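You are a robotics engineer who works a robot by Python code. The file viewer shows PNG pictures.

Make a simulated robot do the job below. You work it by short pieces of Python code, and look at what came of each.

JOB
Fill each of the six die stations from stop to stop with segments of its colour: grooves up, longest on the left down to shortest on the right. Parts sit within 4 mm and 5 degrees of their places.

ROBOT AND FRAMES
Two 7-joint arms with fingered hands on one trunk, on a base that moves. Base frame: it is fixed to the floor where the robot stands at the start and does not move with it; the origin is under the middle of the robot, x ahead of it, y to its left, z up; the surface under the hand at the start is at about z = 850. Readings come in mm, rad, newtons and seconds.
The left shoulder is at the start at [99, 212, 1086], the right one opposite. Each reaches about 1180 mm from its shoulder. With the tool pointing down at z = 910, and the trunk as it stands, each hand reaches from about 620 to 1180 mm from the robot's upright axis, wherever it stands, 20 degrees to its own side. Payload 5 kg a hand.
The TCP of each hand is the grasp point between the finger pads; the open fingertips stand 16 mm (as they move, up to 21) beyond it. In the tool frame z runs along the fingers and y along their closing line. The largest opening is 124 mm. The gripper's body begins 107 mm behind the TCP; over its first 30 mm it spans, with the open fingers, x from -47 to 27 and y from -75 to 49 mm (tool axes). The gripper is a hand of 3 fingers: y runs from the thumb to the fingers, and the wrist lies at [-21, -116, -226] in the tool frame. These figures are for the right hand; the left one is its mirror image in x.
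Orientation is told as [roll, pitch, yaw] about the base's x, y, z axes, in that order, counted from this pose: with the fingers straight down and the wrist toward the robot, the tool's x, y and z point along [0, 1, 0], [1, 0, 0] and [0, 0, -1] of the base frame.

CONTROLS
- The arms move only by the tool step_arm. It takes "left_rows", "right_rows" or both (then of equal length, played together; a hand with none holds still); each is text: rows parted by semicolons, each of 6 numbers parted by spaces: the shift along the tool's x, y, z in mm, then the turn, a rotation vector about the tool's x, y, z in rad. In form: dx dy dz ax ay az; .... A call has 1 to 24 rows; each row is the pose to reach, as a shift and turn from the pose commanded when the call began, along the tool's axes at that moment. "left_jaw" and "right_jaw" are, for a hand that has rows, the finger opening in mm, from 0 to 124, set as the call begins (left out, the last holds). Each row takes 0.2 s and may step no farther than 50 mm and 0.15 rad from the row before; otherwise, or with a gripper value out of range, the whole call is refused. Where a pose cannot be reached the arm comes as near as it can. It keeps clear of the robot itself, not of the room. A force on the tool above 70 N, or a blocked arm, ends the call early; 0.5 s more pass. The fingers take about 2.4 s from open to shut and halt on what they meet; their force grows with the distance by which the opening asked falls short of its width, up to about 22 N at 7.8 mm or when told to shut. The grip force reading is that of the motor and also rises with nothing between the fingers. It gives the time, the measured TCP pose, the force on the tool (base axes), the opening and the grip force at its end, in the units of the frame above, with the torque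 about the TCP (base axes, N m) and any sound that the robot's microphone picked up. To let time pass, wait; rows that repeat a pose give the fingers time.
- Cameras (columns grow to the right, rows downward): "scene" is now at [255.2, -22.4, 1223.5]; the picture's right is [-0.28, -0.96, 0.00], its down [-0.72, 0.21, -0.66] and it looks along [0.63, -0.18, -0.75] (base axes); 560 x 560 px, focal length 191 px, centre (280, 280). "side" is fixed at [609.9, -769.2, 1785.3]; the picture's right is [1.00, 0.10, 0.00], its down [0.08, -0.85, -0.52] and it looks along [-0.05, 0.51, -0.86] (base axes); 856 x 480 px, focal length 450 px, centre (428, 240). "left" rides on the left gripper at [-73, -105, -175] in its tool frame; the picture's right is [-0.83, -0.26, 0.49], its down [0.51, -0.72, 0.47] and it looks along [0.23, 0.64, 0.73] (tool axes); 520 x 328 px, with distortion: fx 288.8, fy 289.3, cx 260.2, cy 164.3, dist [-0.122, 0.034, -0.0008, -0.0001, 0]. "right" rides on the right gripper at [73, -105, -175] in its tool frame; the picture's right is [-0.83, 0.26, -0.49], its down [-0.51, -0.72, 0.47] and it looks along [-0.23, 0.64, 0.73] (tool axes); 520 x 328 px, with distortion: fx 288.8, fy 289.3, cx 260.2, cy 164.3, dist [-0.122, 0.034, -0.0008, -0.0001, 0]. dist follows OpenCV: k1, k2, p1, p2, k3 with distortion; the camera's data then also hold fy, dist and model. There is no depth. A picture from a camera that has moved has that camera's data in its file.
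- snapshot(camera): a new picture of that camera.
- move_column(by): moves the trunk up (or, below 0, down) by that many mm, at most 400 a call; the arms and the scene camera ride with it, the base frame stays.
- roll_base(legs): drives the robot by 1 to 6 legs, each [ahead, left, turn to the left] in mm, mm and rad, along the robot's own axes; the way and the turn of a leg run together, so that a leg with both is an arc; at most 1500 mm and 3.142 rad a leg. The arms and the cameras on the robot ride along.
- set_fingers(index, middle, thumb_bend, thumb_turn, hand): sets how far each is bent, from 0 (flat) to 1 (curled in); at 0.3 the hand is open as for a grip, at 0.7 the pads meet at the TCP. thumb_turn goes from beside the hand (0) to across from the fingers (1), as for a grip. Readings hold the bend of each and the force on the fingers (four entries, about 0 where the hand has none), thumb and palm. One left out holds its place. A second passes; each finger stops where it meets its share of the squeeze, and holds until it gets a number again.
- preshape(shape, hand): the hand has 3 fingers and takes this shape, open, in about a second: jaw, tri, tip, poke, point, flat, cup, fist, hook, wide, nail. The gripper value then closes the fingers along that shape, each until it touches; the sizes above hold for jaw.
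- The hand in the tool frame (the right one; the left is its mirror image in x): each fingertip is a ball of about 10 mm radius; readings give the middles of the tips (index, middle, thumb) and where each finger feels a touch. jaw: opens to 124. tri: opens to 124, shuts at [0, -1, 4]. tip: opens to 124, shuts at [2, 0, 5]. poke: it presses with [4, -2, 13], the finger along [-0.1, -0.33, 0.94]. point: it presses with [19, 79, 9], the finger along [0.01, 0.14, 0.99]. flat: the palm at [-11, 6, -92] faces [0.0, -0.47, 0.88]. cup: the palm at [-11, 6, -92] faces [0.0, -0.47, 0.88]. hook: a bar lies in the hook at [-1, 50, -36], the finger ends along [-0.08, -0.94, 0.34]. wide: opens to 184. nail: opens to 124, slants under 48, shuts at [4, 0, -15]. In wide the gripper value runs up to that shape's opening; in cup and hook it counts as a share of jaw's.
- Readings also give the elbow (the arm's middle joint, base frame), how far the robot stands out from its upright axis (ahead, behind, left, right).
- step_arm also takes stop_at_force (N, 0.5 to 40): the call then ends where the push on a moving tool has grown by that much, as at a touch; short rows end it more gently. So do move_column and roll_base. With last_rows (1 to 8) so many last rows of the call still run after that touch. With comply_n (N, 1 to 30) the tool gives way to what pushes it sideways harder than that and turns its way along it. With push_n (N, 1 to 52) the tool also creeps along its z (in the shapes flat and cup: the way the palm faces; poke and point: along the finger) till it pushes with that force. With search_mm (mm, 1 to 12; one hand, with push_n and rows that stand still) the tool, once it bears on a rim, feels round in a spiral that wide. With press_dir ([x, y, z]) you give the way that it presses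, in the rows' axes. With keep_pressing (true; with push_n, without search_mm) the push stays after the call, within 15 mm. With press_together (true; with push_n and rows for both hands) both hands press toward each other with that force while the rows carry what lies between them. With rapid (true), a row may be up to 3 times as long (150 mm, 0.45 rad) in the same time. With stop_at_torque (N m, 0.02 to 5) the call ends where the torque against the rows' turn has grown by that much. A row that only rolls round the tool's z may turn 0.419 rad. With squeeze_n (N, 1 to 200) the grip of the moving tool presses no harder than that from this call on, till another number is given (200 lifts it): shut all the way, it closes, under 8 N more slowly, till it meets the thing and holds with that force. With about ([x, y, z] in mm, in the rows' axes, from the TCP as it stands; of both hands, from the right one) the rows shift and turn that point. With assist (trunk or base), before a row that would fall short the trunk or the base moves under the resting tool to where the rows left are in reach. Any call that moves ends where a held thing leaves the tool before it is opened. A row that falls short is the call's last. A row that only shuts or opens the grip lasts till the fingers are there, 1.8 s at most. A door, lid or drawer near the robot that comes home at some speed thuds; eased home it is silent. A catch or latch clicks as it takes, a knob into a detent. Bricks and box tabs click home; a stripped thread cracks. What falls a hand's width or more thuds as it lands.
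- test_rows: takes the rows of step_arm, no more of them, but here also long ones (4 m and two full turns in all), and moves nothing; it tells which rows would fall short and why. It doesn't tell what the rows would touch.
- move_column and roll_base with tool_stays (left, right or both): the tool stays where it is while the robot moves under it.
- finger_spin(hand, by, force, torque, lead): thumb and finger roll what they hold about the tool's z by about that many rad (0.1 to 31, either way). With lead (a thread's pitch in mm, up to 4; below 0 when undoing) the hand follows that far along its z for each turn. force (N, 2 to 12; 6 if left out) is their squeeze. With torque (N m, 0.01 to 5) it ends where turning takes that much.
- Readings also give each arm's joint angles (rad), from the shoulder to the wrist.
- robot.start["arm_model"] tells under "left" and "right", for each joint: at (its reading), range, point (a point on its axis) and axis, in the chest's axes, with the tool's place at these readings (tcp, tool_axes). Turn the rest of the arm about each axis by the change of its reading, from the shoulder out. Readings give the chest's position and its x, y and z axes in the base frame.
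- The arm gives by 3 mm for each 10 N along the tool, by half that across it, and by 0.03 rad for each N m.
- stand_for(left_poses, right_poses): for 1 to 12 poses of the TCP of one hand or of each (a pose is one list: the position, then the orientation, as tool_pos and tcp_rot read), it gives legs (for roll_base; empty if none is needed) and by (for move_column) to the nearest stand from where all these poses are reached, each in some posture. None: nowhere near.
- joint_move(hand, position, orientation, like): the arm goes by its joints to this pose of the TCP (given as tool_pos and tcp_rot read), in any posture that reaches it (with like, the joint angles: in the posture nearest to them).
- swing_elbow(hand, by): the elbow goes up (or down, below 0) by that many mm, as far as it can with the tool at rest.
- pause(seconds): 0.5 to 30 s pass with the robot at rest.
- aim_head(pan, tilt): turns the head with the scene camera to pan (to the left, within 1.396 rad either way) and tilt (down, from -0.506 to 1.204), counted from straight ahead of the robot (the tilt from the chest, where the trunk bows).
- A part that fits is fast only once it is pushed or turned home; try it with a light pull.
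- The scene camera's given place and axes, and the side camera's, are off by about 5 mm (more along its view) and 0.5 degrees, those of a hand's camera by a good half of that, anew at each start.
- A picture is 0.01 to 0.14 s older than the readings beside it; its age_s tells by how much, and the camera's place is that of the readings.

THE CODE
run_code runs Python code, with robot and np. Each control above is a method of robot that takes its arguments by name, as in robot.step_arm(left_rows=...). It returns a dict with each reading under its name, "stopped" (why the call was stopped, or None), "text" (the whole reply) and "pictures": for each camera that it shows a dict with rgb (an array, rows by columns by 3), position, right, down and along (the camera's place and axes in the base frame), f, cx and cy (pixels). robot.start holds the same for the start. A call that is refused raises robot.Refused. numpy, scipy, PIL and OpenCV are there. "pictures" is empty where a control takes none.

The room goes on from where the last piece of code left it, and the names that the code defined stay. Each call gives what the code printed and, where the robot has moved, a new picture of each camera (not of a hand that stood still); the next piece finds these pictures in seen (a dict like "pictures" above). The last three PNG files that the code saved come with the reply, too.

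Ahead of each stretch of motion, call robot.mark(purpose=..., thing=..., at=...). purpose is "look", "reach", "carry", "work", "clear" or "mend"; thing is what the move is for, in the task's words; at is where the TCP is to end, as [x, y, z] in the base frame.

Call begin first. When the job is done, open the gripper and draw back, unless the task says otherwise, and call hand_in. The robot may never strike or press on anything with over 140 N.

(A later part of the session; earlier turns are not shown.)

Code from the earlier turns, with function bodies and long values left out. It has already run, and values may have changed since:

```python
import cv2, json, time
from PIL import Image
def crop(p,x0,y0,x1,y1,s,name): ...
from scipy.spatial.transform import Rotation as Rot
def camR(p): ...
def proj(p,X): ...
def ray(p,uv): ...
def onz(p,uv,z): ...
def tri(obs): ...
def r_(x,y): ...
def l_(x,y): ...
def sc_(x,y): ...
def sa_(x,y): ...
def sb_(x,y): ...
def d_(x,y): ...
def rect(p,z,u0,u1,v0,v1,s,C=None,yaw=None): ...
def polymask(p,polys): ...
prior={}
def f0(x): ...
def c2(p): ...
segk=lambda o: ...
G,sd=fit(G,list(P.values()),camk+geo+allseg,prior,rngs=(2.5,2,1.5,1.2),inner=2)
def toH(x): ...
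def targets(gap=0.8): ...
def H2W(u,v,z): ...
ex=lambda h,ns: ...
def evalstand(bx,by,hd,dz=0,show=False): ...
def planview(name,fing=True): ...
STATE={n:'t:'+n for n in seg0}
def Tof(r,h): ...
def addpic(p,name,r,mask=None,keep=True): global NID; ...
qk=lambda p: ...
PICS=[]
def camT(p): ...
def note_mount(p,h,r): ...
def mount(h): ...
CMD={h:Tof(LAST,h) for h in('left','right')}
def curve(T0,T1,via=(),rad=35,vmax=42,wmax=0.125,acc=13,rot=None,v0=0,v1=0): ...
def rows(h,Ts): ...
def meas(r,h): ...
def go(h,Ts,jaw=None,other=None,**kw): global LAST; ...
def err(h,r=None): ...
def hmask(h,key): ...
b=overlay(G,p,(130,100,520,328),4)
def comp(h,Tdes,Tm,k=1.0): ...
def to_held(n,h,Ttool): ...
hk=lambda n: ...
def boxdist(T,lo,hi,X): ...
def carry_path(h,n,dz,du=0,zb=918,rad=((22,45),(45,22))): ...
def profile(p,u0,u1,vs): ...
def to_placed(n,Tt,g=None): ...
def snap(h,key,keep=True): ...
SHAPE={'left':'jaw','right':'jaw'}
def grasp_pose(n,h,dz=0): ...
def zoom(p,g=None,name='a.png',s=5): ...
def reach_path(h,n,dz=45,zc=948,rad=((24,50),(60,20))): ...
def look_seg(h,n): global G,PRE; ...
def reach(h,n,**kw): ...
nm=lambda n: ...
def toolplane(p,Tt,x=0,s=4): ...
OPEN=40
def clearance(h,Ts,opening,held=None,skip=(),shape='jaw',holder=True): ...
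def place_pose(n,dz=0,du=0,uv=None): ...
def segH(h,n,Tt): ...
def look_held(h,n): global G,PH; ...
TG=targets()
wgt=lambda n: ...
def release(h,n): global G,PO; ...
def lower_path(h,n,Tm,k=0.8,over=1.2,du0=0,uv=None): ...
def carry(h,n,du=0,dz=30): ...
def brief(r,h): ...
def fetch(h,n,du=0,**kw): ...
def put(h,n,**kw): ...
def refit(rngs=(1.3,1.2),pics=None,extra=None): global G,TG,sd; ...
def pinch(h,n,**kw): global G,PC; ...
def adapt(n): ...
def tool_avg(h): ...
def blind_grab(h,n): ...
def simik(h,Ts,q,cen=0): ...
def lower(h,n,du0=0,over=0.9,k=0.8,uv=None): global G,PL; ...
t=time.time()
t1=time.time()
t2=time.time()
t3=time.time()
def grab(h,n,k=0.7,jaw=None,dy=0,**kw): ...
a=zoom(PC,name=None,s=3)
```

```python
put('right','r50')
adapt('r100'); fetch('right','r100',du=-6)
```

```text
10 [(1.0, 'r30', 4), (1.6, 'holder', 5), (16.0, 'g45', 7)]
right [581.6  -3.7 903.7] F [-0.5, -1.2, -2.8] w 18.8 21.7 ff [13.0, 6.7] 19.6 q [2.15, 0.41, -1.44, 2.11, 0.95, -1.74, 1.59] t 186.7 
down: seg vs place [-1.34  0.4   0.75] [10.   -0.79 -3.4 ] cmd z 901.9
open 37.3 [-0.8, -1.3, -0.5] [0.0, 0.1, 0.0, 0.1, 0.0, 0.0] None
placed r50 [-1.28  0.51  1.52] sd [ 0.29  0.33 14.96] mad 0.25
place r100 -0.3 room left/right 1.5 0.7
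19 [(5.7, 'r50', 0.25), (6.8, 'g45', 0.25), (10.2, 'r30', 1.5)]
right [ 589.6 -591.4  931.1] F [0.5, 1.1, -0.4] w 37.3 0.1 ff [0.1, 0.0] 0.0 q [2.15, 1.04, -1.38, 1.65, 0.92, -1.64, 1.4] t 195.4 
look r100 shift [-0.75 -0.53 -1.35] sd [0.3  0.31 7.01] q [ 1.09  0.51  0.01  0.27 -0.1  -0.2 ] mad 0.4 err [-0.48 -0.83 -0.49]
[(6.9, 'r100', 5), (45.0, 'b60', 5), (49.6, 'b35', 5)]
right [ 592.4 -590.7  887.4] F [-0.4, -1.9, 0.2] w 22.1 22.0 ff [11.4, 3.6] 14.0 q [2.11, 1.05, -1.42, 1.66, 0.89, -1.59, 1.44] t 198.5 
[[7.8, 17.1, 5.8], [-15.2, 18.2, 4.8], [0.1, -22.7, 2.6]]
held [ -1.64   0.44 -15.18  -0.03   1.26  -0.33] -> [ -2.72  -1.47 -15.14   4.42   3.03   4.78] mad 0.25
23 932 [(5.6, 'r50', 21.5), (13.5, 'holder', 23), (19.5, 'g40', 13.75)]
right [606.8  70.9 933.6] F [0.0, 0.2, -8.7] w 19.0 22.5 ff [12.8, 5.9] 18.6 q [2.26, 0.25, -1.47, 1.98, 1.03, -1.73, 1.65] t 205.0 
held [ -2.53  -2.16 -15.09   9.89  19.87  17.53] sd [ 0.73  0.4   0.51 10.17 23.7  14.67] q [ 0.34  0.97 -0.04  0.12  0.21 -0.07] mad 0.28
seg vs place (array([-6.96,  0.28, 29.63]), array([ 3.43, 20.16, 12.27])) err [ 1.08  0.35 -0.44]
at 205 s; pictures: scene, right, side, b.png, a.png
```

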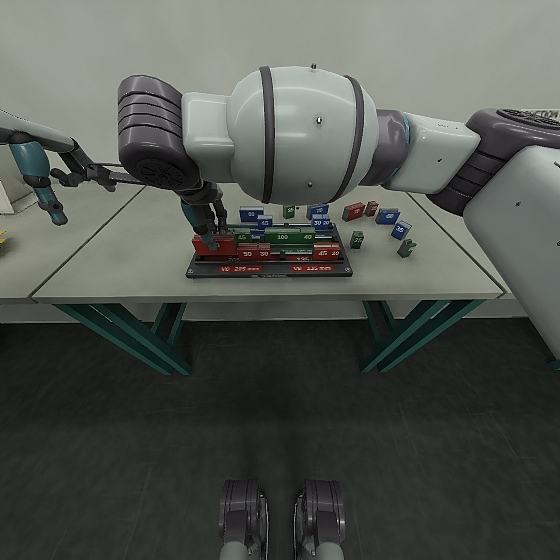

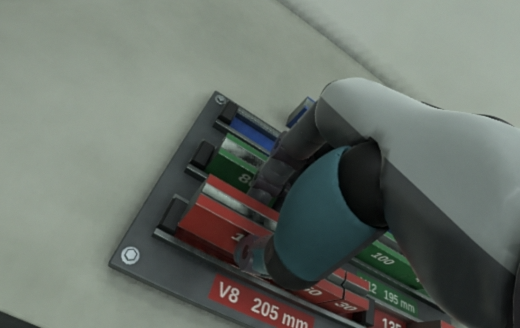

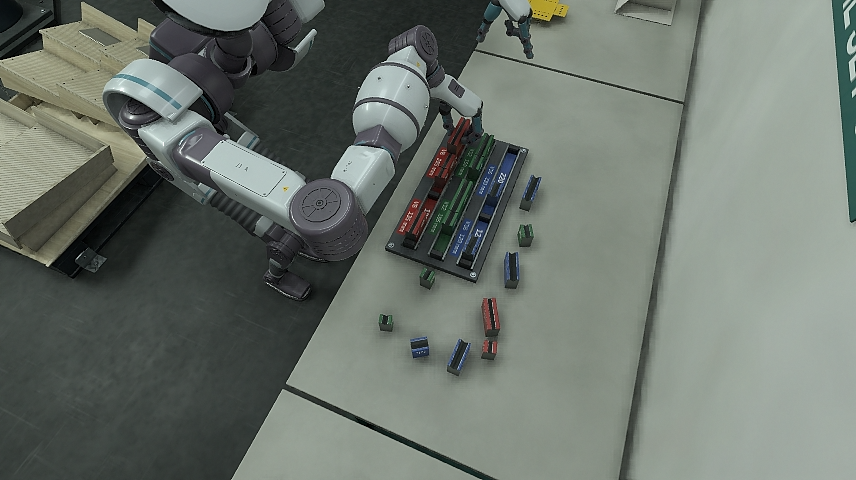

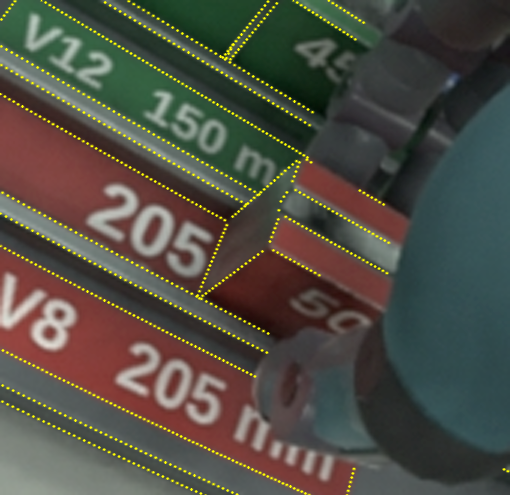

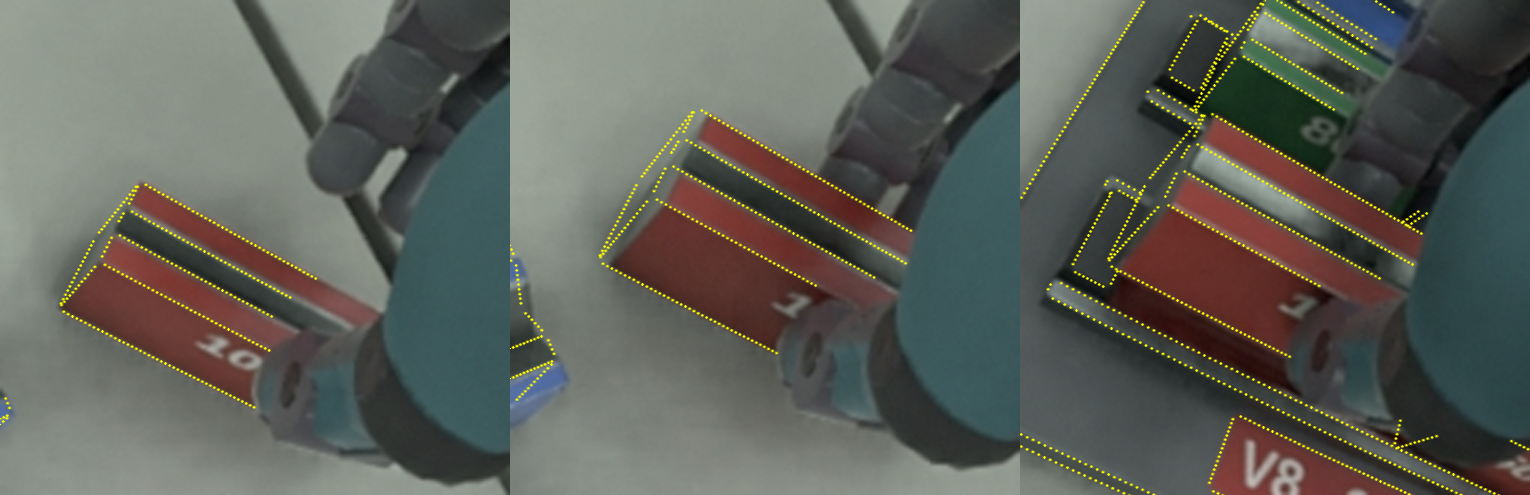

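```python
o='h:r100'
for x0 in(-1,0,1,2):
    g=dict(G); g[o+'x']=x0; g[o+'ry']=0; pr=dict(prior)
    for k,s in zip(hk('r100'),(3.,.8,.6,25,30,25)): pr[k]=(g[k],s)
    g,s_=fit(g,[PH],hk('r100')+qk(PH),pr,rngs=(2,1.5,1.2),verbose=False)
    m=measure(g,PH,1.2,[o]); print(x0,np.array([g[k] for k in hk('r100')]),np.array([s_[k] for k in hk('r100')]),len(m['t']),round(m['w'].sum(),1),round(g['_mad'],3))
    if x0==1: gb=g
G=gb
for k in hk('r100'): prior[k]=(G[k],prior[k][1])
# the pictures of the pick are left out of later fits
PICS[:]=[q for q in PICS if q is not PRE and q is not PC]
print(segH('right','r100',toolT(G,PH)))
Image.fromarray(np.hstack([overlay(G,PH,(150,160,270,280),6),overlay(G,PH,(285,235,405,328),6).repeat(1,0)[:558].tolist() and np.pad(overlay(G,PH,(285,235,405,328),6),((0,162),(0,0),(0,0)))])).save('a.png')
```

```text
-1 [  0.29  -2.33 -14.85   7.83   0.76   7.53] [ 0.33  0.41  0.51 10.25 12.28  8.62] 198 116.1 0.28
0 [  0.32  -2.32 -14.85   8.27  -0.26   6.87] [ 0.32  0.41  0.51 10.35 12.11  8.55] 197 115.6 0.281
1 [  0.33  -2.32 -14.86   8.4   -0.81   6.53] [ 0.32  0.41  0.51 10.39 11.97  8.5 ] 196 114.9 0.281
2 [  2.81  -2.37 -14.88   4.31  17.12  17.33] [ 0.51  0.41  0.51  9.67 21.86 13.77] 152 95.6 0.282
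(array([-3.64,  0.08, 29.86]), array([ 1.88, -0.55,  1.34]))
at 205 s; pictures: a.png
```

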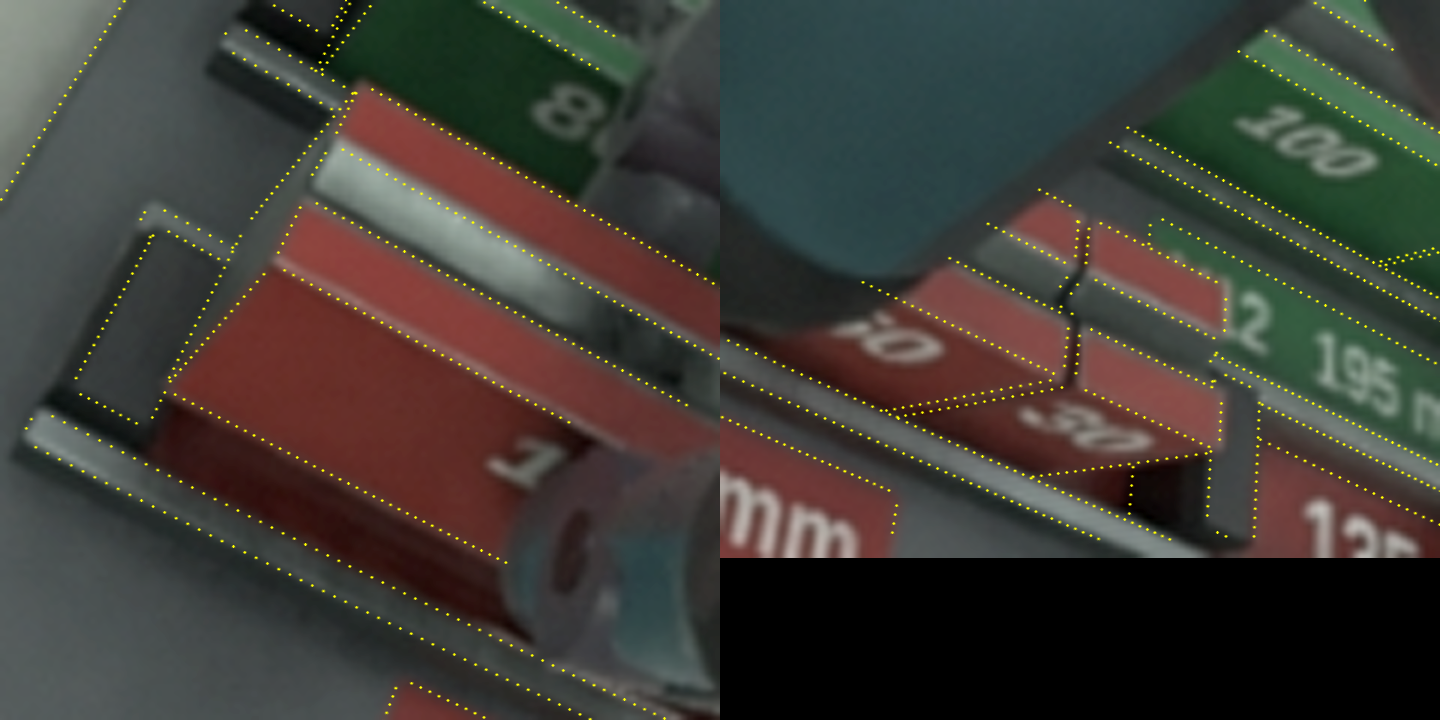

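```python
TG['r100'][0]+=1.0
put('right','r100')
def recheck(p,names):
    global G
    pr=dict(prior); ks=[k for n in names for k in segk('p:'+n)]
    for n in names:
        for k,s in zip(segk('p:'+n),(1.,.5,20)): pr[k]=(G[k],s)
    G,s_=fit(G,[p],ks+qk(p),pr,rngs=(1.8,1.2),verbose=False); T0=targets()
    print({n:(round(G['p:'+n+'x']-T0[n][0],1),round(s_['p:'+n+'x'],1)) for n in names})
recheck(PO,['r100','r50','r30'])
adapt('r70'); d=reach('right','r70'); zoom(PRE,s=4);
```

```text
10 [(-0.9, 'r50', 3), (1.6, 'holder', 5), (14.5, 'g80', 7)]
right [604.7  63.9 905.5] F [1.9, -0.7, -4.5] w 18.8 22.3 ff [13.4, 7.0] 18.6 q [2.22, 0.26, -1.51, 2.0, 0.98, -1.71, 1.66] t 209.5 
down: seg vs place [0.11 0.25 1.48] [15.42 -8.98 -2.77] cmd z 903.2
Traceback (most recent call last):
  File "code53", line 3, in <module>
    put('right','r100')
    ~~~^^^^^^^^^^^^^^^^
  File "code33", line 6, in put
    assert ok,'not seated as expected'
           ^^
AssertionError: not seated as expected
at 210 s; pictures: scene, right, side, b.png
```

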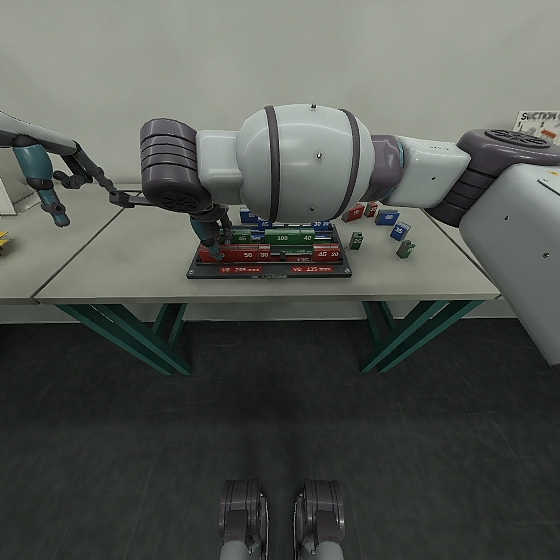

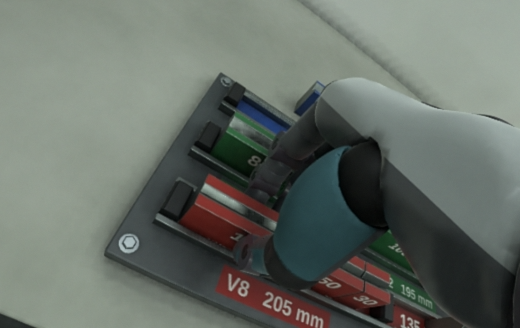

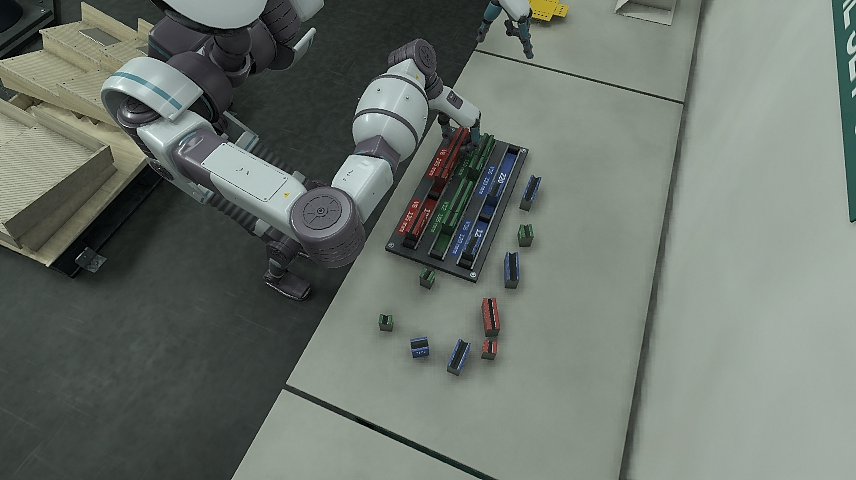

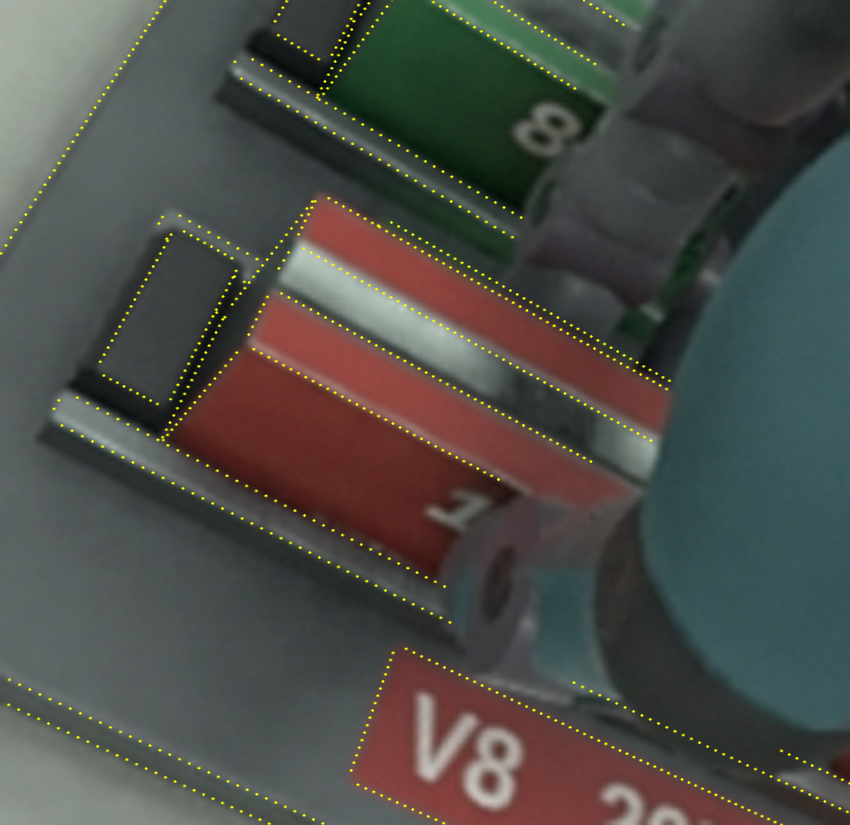

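```python
release('right','r100'); zoom(PO,s=3,name='b.png')
def recheck(p,names):
    global G
    pr=dict(prior); ks=[k for n in names for k in segk('p:'+n)]
    for n in names:
        for k,s in zip(segk('p:'+n),(1.,.5,20)): pr[k]=(G[k],s)
    G,s_=fit(G,[p],ks+qk(p),pr,rngs=(1.8,1.2),verbose=False); T0=targets()
    print({n:(round(float(G['p:'+n+'x']-T0[n][0]),1),round(s_['p:'+n+'x'],1)) for n in names})
recheck(PO,['r100','r50','r30'])
d=reach('right','r70'); zoom(PRE,s=4);
```

```text
open 39.9 [-2.5, -0.1, 0.6] [0.0, 3.7, 0.0, 0.1, 0.0, 0.0] None
placed r100 [ 0.23  0.58 -2.19] sd [0.25 0.34 9.38] mad 0.31
{'r100': (0.9, 0.2), 'r50': (-0.1, 0.8), 'r30': (1.6, 0.5)}
16 [(5.3, 'g80', 0.25), (6.4, 'r100', 1.25), (9.8, 'g45', 0.25)]
right [ 701.1 -404.2  932. ] F [-0.3, 0.1, -1.2] w 40.4 0.0 ff [0.0, 0.1] 0.0 q [2.13, 0.89, -1.34, 1.54, 1.45, -1.11, 0.12] t 218.4 
look r70 shift [ -0.42   0.54 -48.75] sd [ 0.36  0.28 19.45] q [ 0.03  0.23 -0.19  0.21  0.67 -0.02] mad 0.33 err [-1.12 -1.32  0.79]
at 219 s; pictures: scene, right, side, b.png, a.png
```

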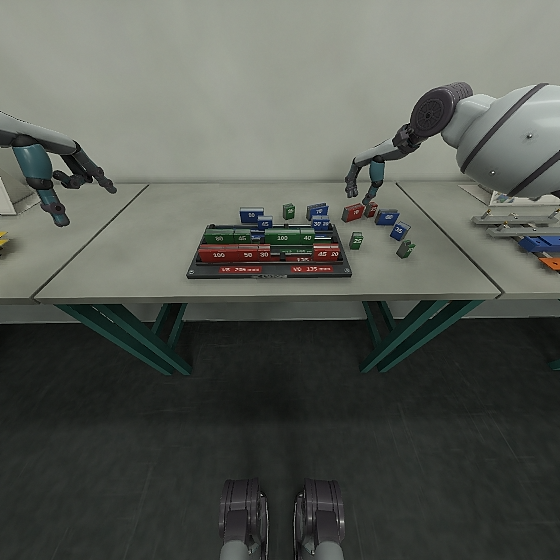

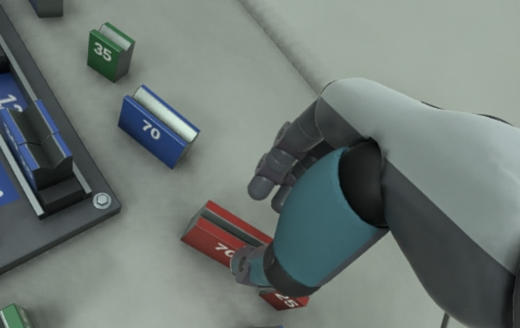

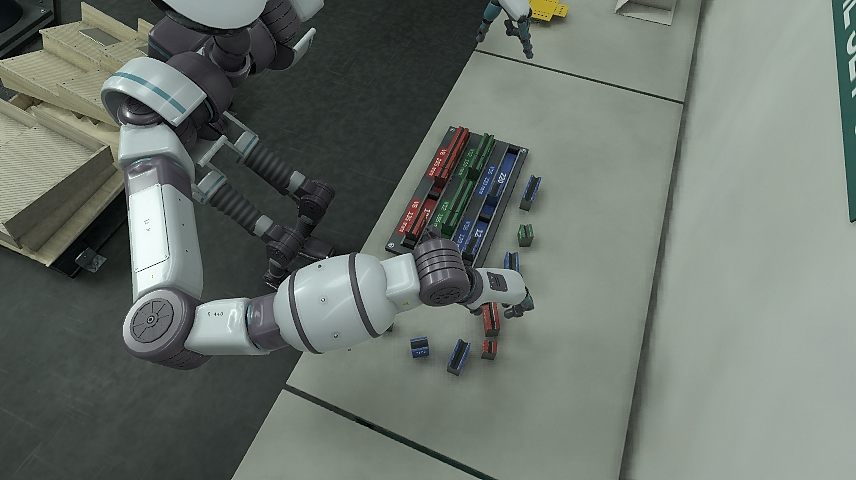

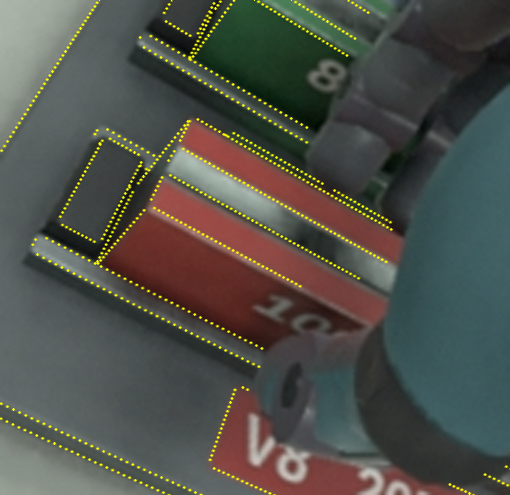

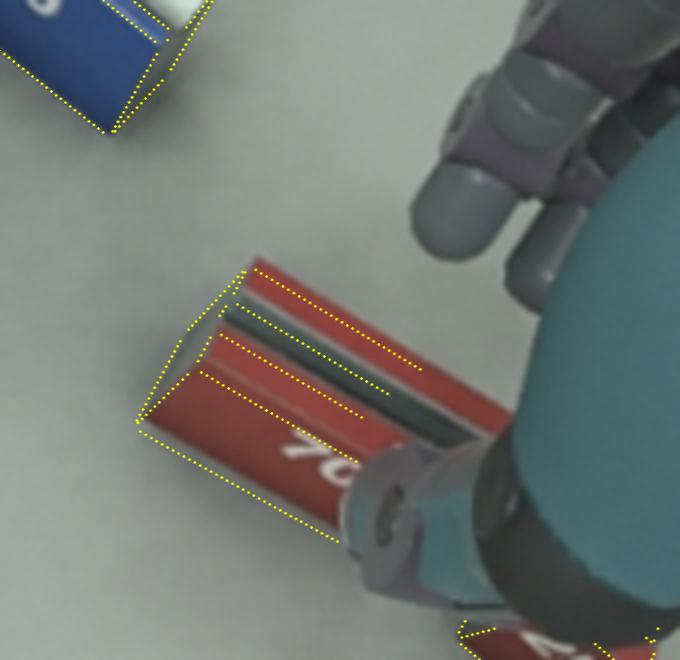

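```python
def clearance(h,Ts,opening,held=None,skip=(),shape='jaw',holder=True):
    sx=1 if h=='right' else -1; y=opening/2+10
    sph=[(0,-y,3,9.5),(0,-y-11,-21,10.5),(0,-y-15,-58,15)]+[((8.5 if shape=='jaw' else 2)*sx,y+dy,z,10) for dy,z in((0,5),(11,-11),(20,-41))]
    if shape=='jaw': sph+=[(-16*sx,y+dy,z,10) for dy,z in((0,5),(9,-2),(17.5,-9),(25,-24),(31,-38))]
    sph=np.array(sph,float); pts_=sph[:,:3]; rad=sph[:,3]
    if held:
        L=float(held[1:])/2; g=np.array([[u,v,z] for u in np.linspace(-L,L,int(L/3)+2) for v in(-13,0,13) for z in(0,15,30,44)])
        pts_=np.r_[pts_,tf(heldT(G,'h:'+held),g)]; rad=np.r_[rad,np.zeros(len(g))]
    TT=[CMD[h]]+list(Ts); X=[];idx=[]
    for i in range(len(Ts)):
        a,b=tf(TT[i],pts_),tf(TT[i+1],pts_)
        for t in(.25,.5,.75,1): X.append(a+(b-a)*t); idx+=[i+t]*len(a)
    X=np.vstack(X); R_=np.tile(rad,len(X)//len(rad)); out=[]
    for n,o in STATE.items():
        if n==held or n in skip or o[0]=='h': continue
        L=float(n[1:])/2; d=boxdist(obj_T(G,o),(-L,-13,0),(L,13,44),X)-R_; out.append((round(float(d.min()),1),n,idx[d.argmin()]))
    if holder:
        d=np.min([boxdist(obj_T(G,'holder'),lo,hi,X)-R_ for lo,hi in holder_model(G)[1]],0); out.append((round(float(d.min()),1),'holder',idx[d.argmin()]))
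    return sorted(out)[:3]
def score(g,p,o):
    m=measure(g,p,1.0,[o]); return float((m['w']*np.exp(-(m['off']/.6)**2)).sum()) if m else 0.
def multi(p,o,keys,sig,starts):
    global G
    q=dict(p); q['objs']=[o]; best=None
    for d in starts:
        g=dict(G); pr=dict(prior)
        for k,dd in zip(keys,d): g[k]+=dd
        for k,s in zip(keys,sig): pr[k]=(g[k],s)
        g,_=fit(g,[q],keys,pr,rngs=(2.2,1.5,1.2),verbose=False,inner=1); s=score(g,q,o)
        if best is None or s>best[0]: best=(s,g)
    s0=score(G,q,o); old=np.array([G[k] for k in keys])
    if best[0]>s0*1.03: G.update({k:best[1][k] for k in keys})
    print('multi',o,round(s0,1),'->',round(best[0],1),np.array([G[k] for k in keys])-old)
for q in PICS:
    if q is not PRE and 't:r70' in q['objs']: q['objs']=[x for x in q['objs'] if x!='t:r70']
multi(PRE,'t:r70',segk('t:r70'),(3,3,60),[(a,b,50) for a in(0,2.5,5) for b in(-2,0,2)])
zoom(PRE,s=4);
```

```text
multi t:r70 23.1 -> 79.9 [ 2.76 -0.12 -2.25]
at 219 s; pictures: a.png
```

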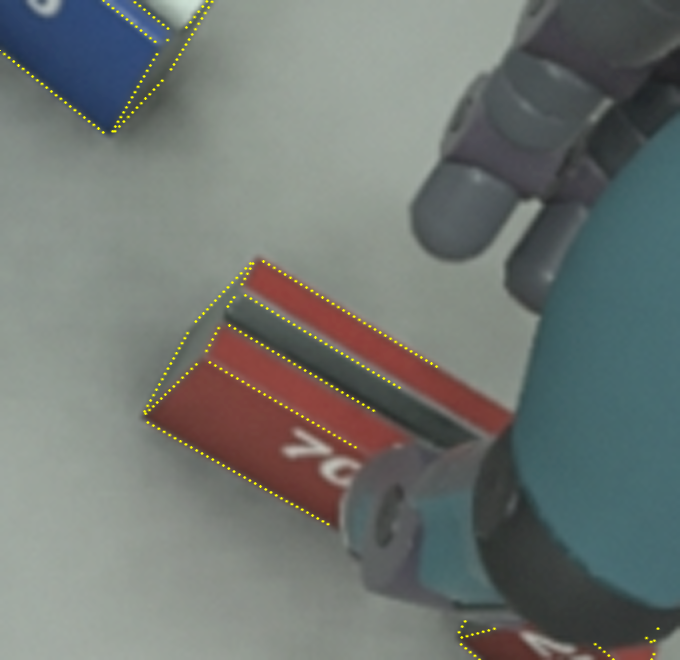

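```python
grab('right','r70'); a=zoom(PC,name=None,s=4); adapt('r70'); carry('right','r70',du=-6)
Image.fromarray(np.hstack([a,zoom(PH,name=None,s=4)])).save('a.png')
```

```text
[(6.3, 'r70', 5), (44.7, 'r25', 3), (51.2, 'b60', 5)]
right [ 703.2 -402.   885.8] F [0.5, 0.4, 0.5] w 23.0 22.1 ff [11.2, 5.4] 15.4 q [2.08, 0.9, -1.37, 1.56, 1.38, -1.04, 0.19] t 223.3 
[[10.1, 19.3, 3.9], [-15.7, 20.5, 3.4], [-0.5, -22.1, 3.6]]
held [  0.45  -0.01 -12.18   0.6   -3.21  -4.99] -> [  0.44  -0.09 -12.09   7.4    1.66  -4.72] mad 0.31
place r70 0.7 room left/right 3.0 1.0
14 928 [(5.7, 'r45', 12.5), (13.5, 'holder', 14), (18.6, 'g40', 9)]
right [ 543.7 -126.4  932.5] F [0.4, 0.8, -5.7] w 20.4 22.0 ff [12.8, 6.2] 18.6 q [2.22, 0.72, -1.44, 2.24, 1.04, -1.62, 1.46] t 228.8 
held [ -0.05  -0.62 -12.24   8.81  -1.58  -7.24] sd [ 0.42  0.44  0.51 11.83 13.99 11.88] q [ 0.91 -0.77  0.48 -1.2   0.7   0.67] mad 0.29
seg vs place (array([-6.57, -0.4 , 31.16]), array([ 2.66, -4.76, -0.88])) err [0.12 0.18 1.31]
at 229 s; pictures: scene, right, side, a.png
```

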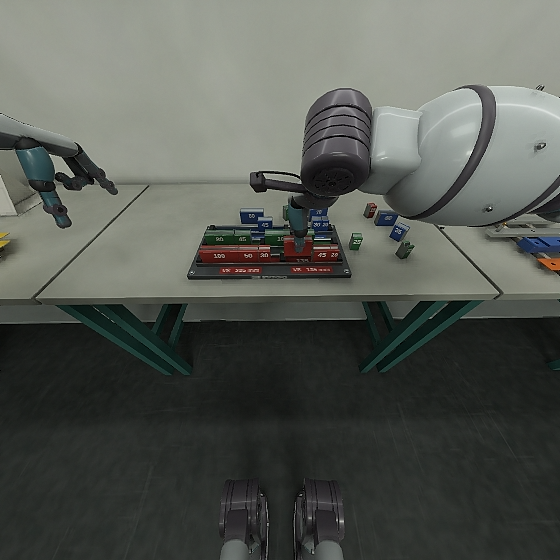

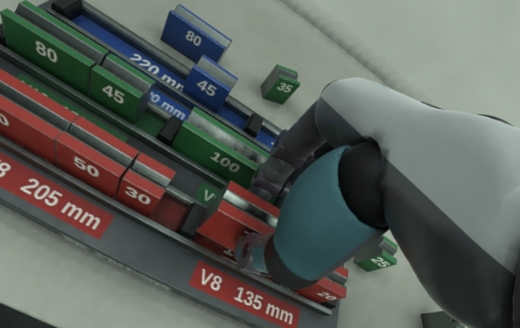

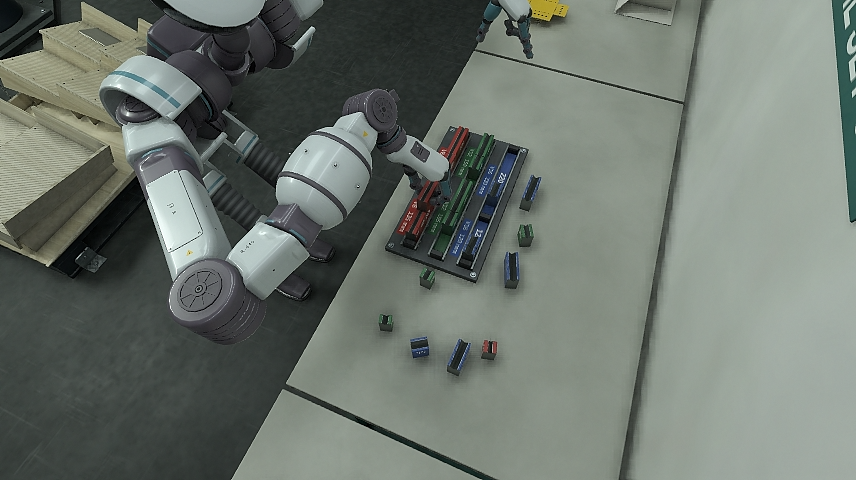

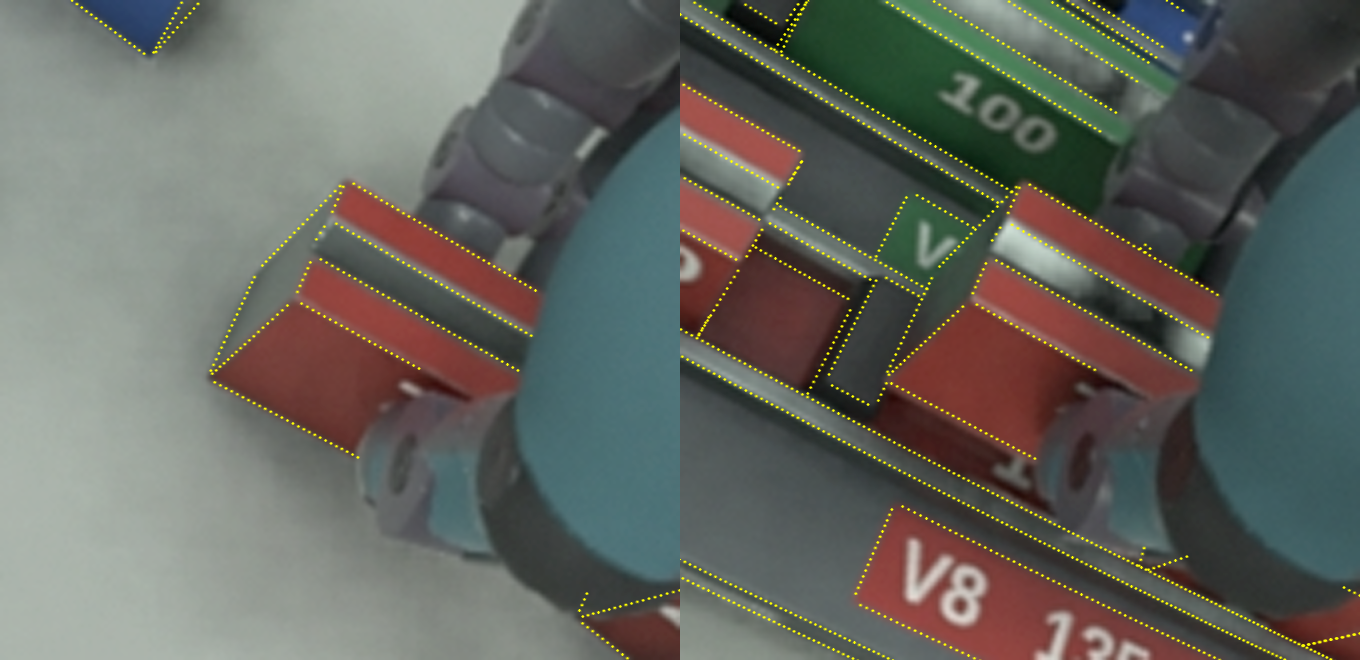

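```python
def release(h,n,jaw=None):
    global G,PO
    jaw=jaw or OPEN; JAW[h]=jaw
    robot.mark(purpose='clear',thing=nm(n),at=CMD[h][:3,3].round(1).tolist())
    r=go(h,[CMD[h]],jaw=jaw); print('open',r[h+'_grip_width'],r[h+'_ft_force'],r[h+'_finger forces'],r['stopped'])
    to_placed(n,toolT(PL['g'],PL),PL['g']); PO=p=snap(h,SHAPE[h]+'48')
    G,s_=fit(G,[p],segk('p:'+n)+qk(p),prior,rngs=(2.,1.2),verbose=False)
    print('placed',n,np.array([G[k] for k in segk('p:'+n)])-[*targets()[n],0],'sd',np.array([s_[k] for k in segk('p:'+n)]),'mad',round(G['_mad'],2))
    assert max(r[h+'_finger forces'])<1.5,'a finger touches'
JAW={'left':124,'right':40}
def put(h,n,jaw=None,**kw):
    ok=lower(h,n,**kw)
    if ok: release(h,n,jaw); zoom(PO,s=3,name='b.png')
    else: zoom(PL,PL['g'],name='b.png')
    assert ok,'not seated as expected'
def reach(h,n,**kw):
    Ts=reach_path(h,n,**kw); c=clearance(h,Ts,JAW[h],shape=SHAPE[h]); print(len(Ts),c); assert c[0][0]>1 and len(Ts)<=24
    t=robot.test_rows(**{h+'_rows':rows(h,Ts)})['text']; assert t.startswith('every row'),t
    robot.mark(purpose='reach',thing=nm(n),at=grasp_pose(n,h)[:3,3].round(1).tolist())
    r=go(h,Ts); brief(r,h); assert not r['stopped']
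    return look_seg(h,n)
TG['r70'][0]+=0.5
put('right','r70',jaw=31,over=1.5)
d=reach('right','b60',zc=952,rad=((20,45),(60,20))); zoom(PRE,s=4);
```

```text
11 [(0.3, 'r45', 4), (2.1, 'holder', 5), (7.9, 'g40', 8)]
right [ 541.9 -134.4  902.2] F [1.1, 1.1, -0.6] w 20.4 21.9 ff [13.1, 6.7] 19.5 q [2.19, 0.74, -1.47, 2.26, 0.99, -1.58, 1.46] t 233.3 
down: seg vs place [0.65 0.36 0.92] [ 4.34 -1.93 -1.22] cmd z 900.0
open 29.8 [-0.4, 0.2, -0.6] [0.0, 0.6, 0.0, 0.0, 0.0, 0.0] None
placed r70 [ 2.09  0.95 -1.08] sd [ 0.24  0.35 13.21] mad 0.26
14 [(2.1, 'r70', 0.25), (3.4, 'g40', 0.25), (6.9, 'g100', 0.25)]
right [ 641.3 -497.4  931.9] F [0.3, 1.0, 0.3] w 31.1 0.1 ff [0.0, 0.1] 0.1 q [2.18, 1.05, -1.4, 1.68, 1.18, -1.21, 0.7] t 241.2 
look b60 shift [-0.08  0.09  0.77] sd [ 0.28  0.36 11.56] q [ 1.29  0.27  0.36  0.15 -0.27 -0.53] mad 0.25 err [ 0.54 -1.5  -0.3 ]
at 241 s; pictures: scene, right, side, b.png, a.png
```

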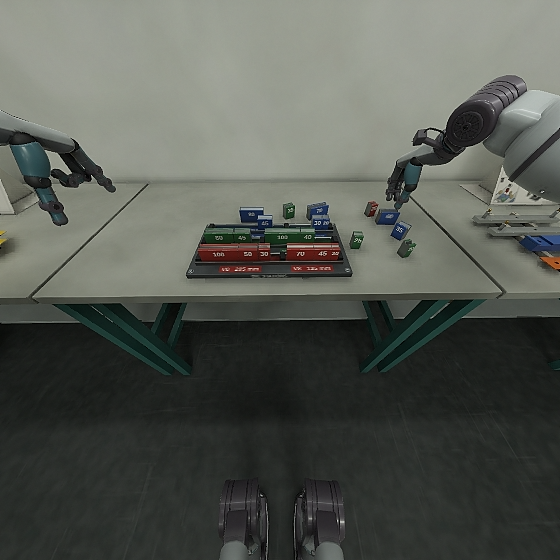

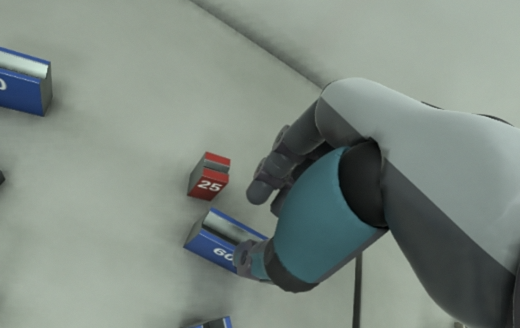

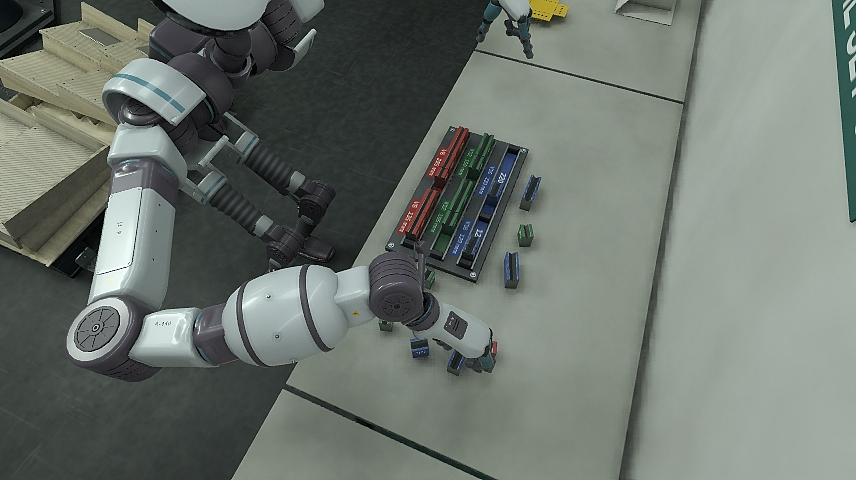

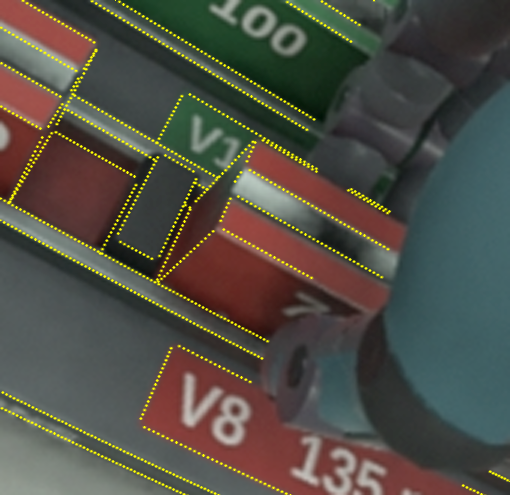

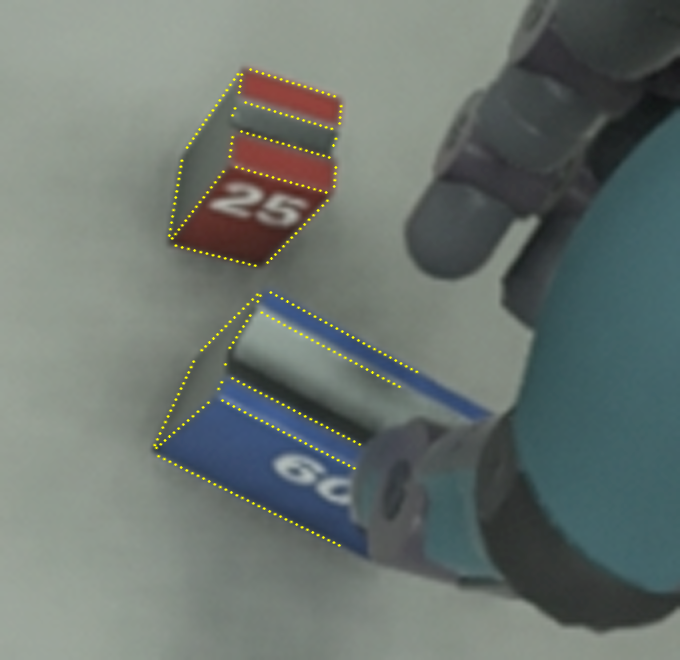

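```python
grab('right','b60',jaw=36); a=zoom(PC,name=None,s=4); adapt('b60'); carry('right','b60',du=-6)
Image.fromarray(np.hstack([a,zoom(PH,name=None,s=4)])).save('a.png')
```

```text
[(4.6, 'b60', 5), (5.8, 'r25', 5), (18.1, 'b35', 5)]
right [ 639.3 -495.6  887.3] F [-0.1, -0.5, 0.3] w 21.1 21.5 ff [12.1, 3.2] 14.5 q [2.12, 1.06, -1.42, 1.7, 1.13, -1.15, 0.73] t 245.9 
[[8.0, 18.2, 5.7], [-15.6, 20.2, 4.2], [-0.1, -21.4, 3.2]]
held [  0.15   0.53 -14.05   0.19  -0.16   2.32] -> [  0.04  -0.92 -14.08   1.14  -1.19   9.  ] mad 0.26
place b60 -0.0 room left/right 2.6 0.7
18 932 [(5.6, 'b45', 16.5), (9.1, 'r25', 0.25), (20.6, 'b30', 10.25)]
right [721.7 -26.8 933.1] F [-0.3, -0.1, -4.7] w 20.0 21.9 ff [14.3, 5.3] 19.6 q [2.24, 0.34, -1.48, 1.74, 1.0, -1.54, 1.37] t 251.5 
held [ -0.53  -0.92 -14.03  -1.12 -13.54  -1.97] sd [ 0.3   0.41  0.52 11.22 14.44 11.26] q [ 1.37  0.82  0.52 -0.3  -0.34  0.98] mad 0.24
seg vs place (array([-7.49, -0.3 , 31.15]), array([-5.31, -8.22, -7.71])) err [0.17 1.04 1.1 ]
at 252 s; pictures: scene, right, side, a.png
```

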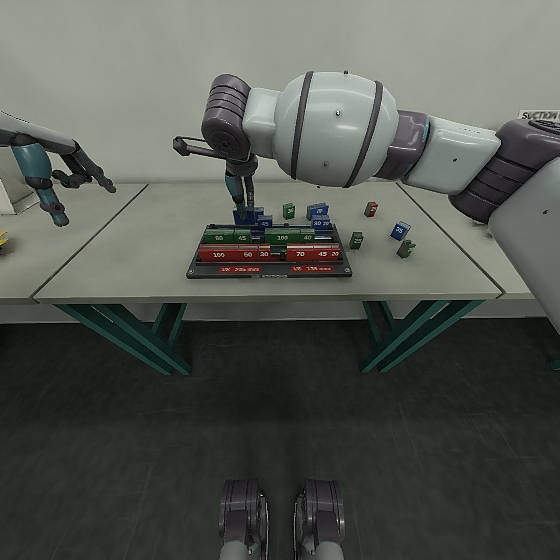

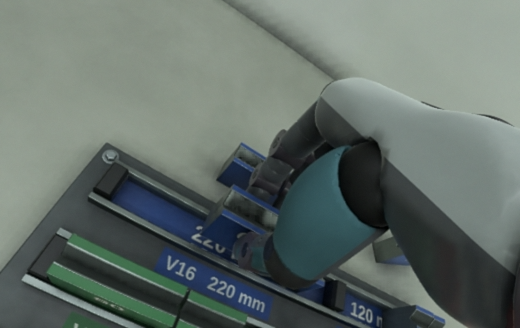

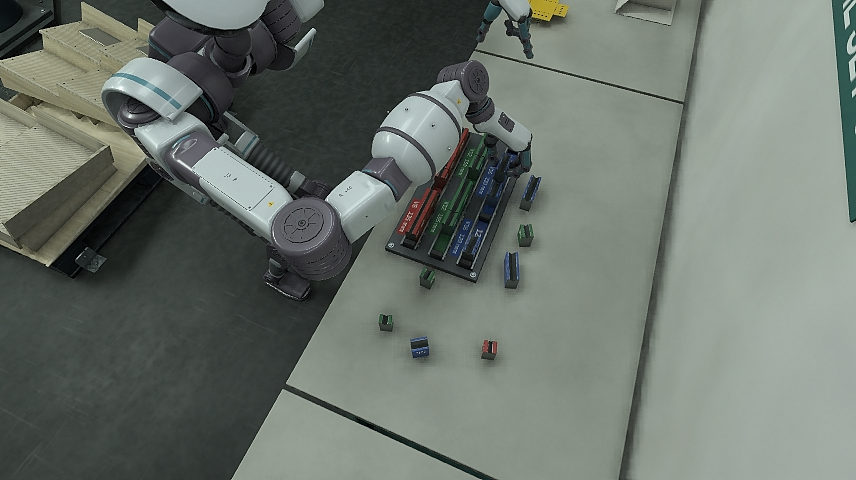

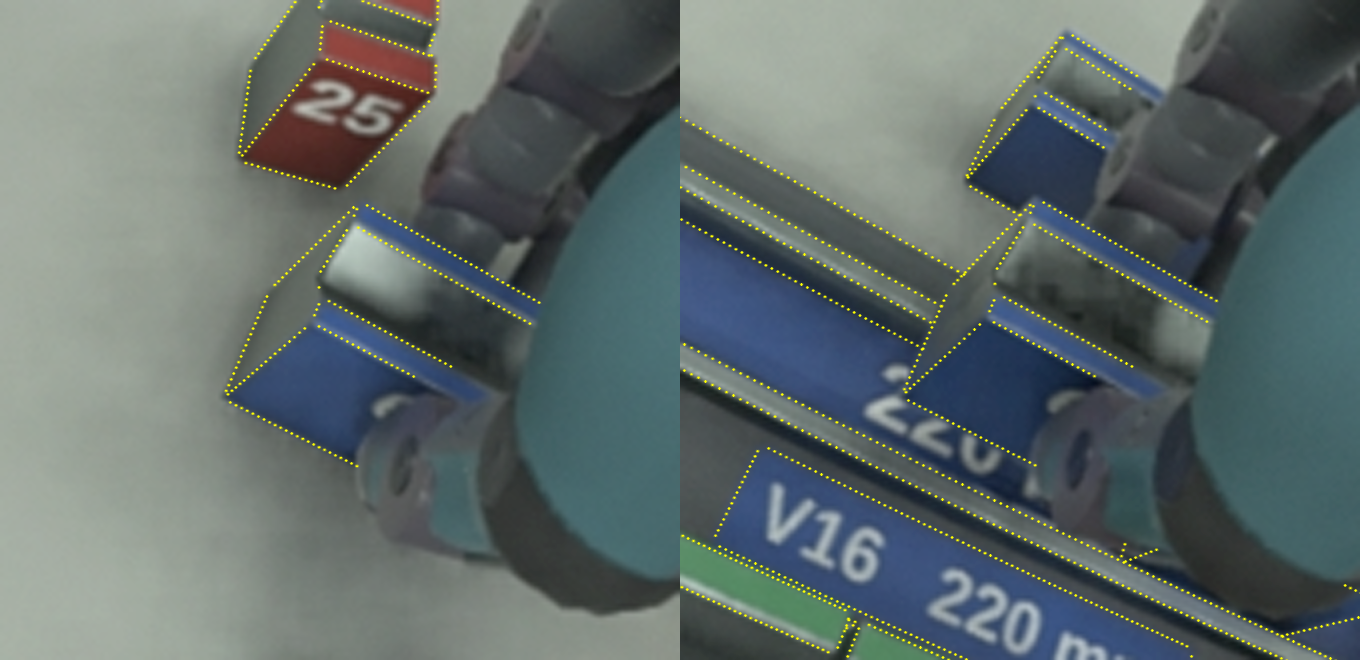

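```python
TG['b60'][0]+=0.2
put('right','b60',jaw=36,over=1.5)
d=reach('right','b80',zc=944,rad=((14,25),(30,10))); a=zoom(PRE,s=4,name=None); assert np.abs(d[:2]).max()<1.5 and G['_mad']<.35
grab('right','b80'); b=zoom(PC,name=None,s=4); adapt('b80'); carry('right','b80',du=-6)
Image.fromarray(np.hstack([a,b,zoom(PH,name=None,s=4)])).save('a.png')
```

```text
11 [(-0.5, 'b45', 3), (2.0, 'holder', 5), (19.5, 'g45', 8)]
right [720.1 -33.7 903.7] F [0.3, -0.3, -1.1] w 19.6 21.8 ff [14.5, 5.1] 20.2 q [2.2, 0.37, -1.49, 1.76, 0.95, -1.51, 1.38] t 256.1 
down: seg vs place [0.52 0.44 0.77] [ 5.79 -1.33 -0.  ] cmd z 901.8
open 37.6 [0.3, 0.4, 0.4] [0.1, 0.0, 0.0, 0.1, 0.1, 0.1] None
placed b60 [ 0.25 -0.09  8.9 ] sd [ 1.15  0.28 14.63] mad 0.32
7 [(4.4, 'b60', 0.25), (10.3, 'b45', 0.25), (12.7, 'g45', 0.25)]
right [797. -60. 932.] F [-0.4, -0.4, 0.4] w 37.8 0.1 ff [0.0, 0.1] 0.0 q [2.22, 0.3, -1.47, 1.51, 0.99, -1.44, 1.22] t 261.3 
look b80 shift [-0.29 -0.49  5.52] sd [0.23 0.29 8.54] q [ 1.75  0.54  0.2   0.1  -0.19  1.61] mad 0.4 err [-0.27 -0.37 -0.16]
Traceback (most recent call last):
  File "code59", line 4, in <module>
    d=reach('right','b80',zc=944,rad=((14,25),(30,10))); a=zoom(PRE,s=4,name=None); assert np.abs(d[:2]).max()<1.5 and G['_mad']<.35
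                                                                                           ^^^^^^^^^^^^^^^^^^^^^^^^^^^^^^^^^^^^^^^^^
AssertionError
at 262 s; pictures: scene, right, side, b.png
```

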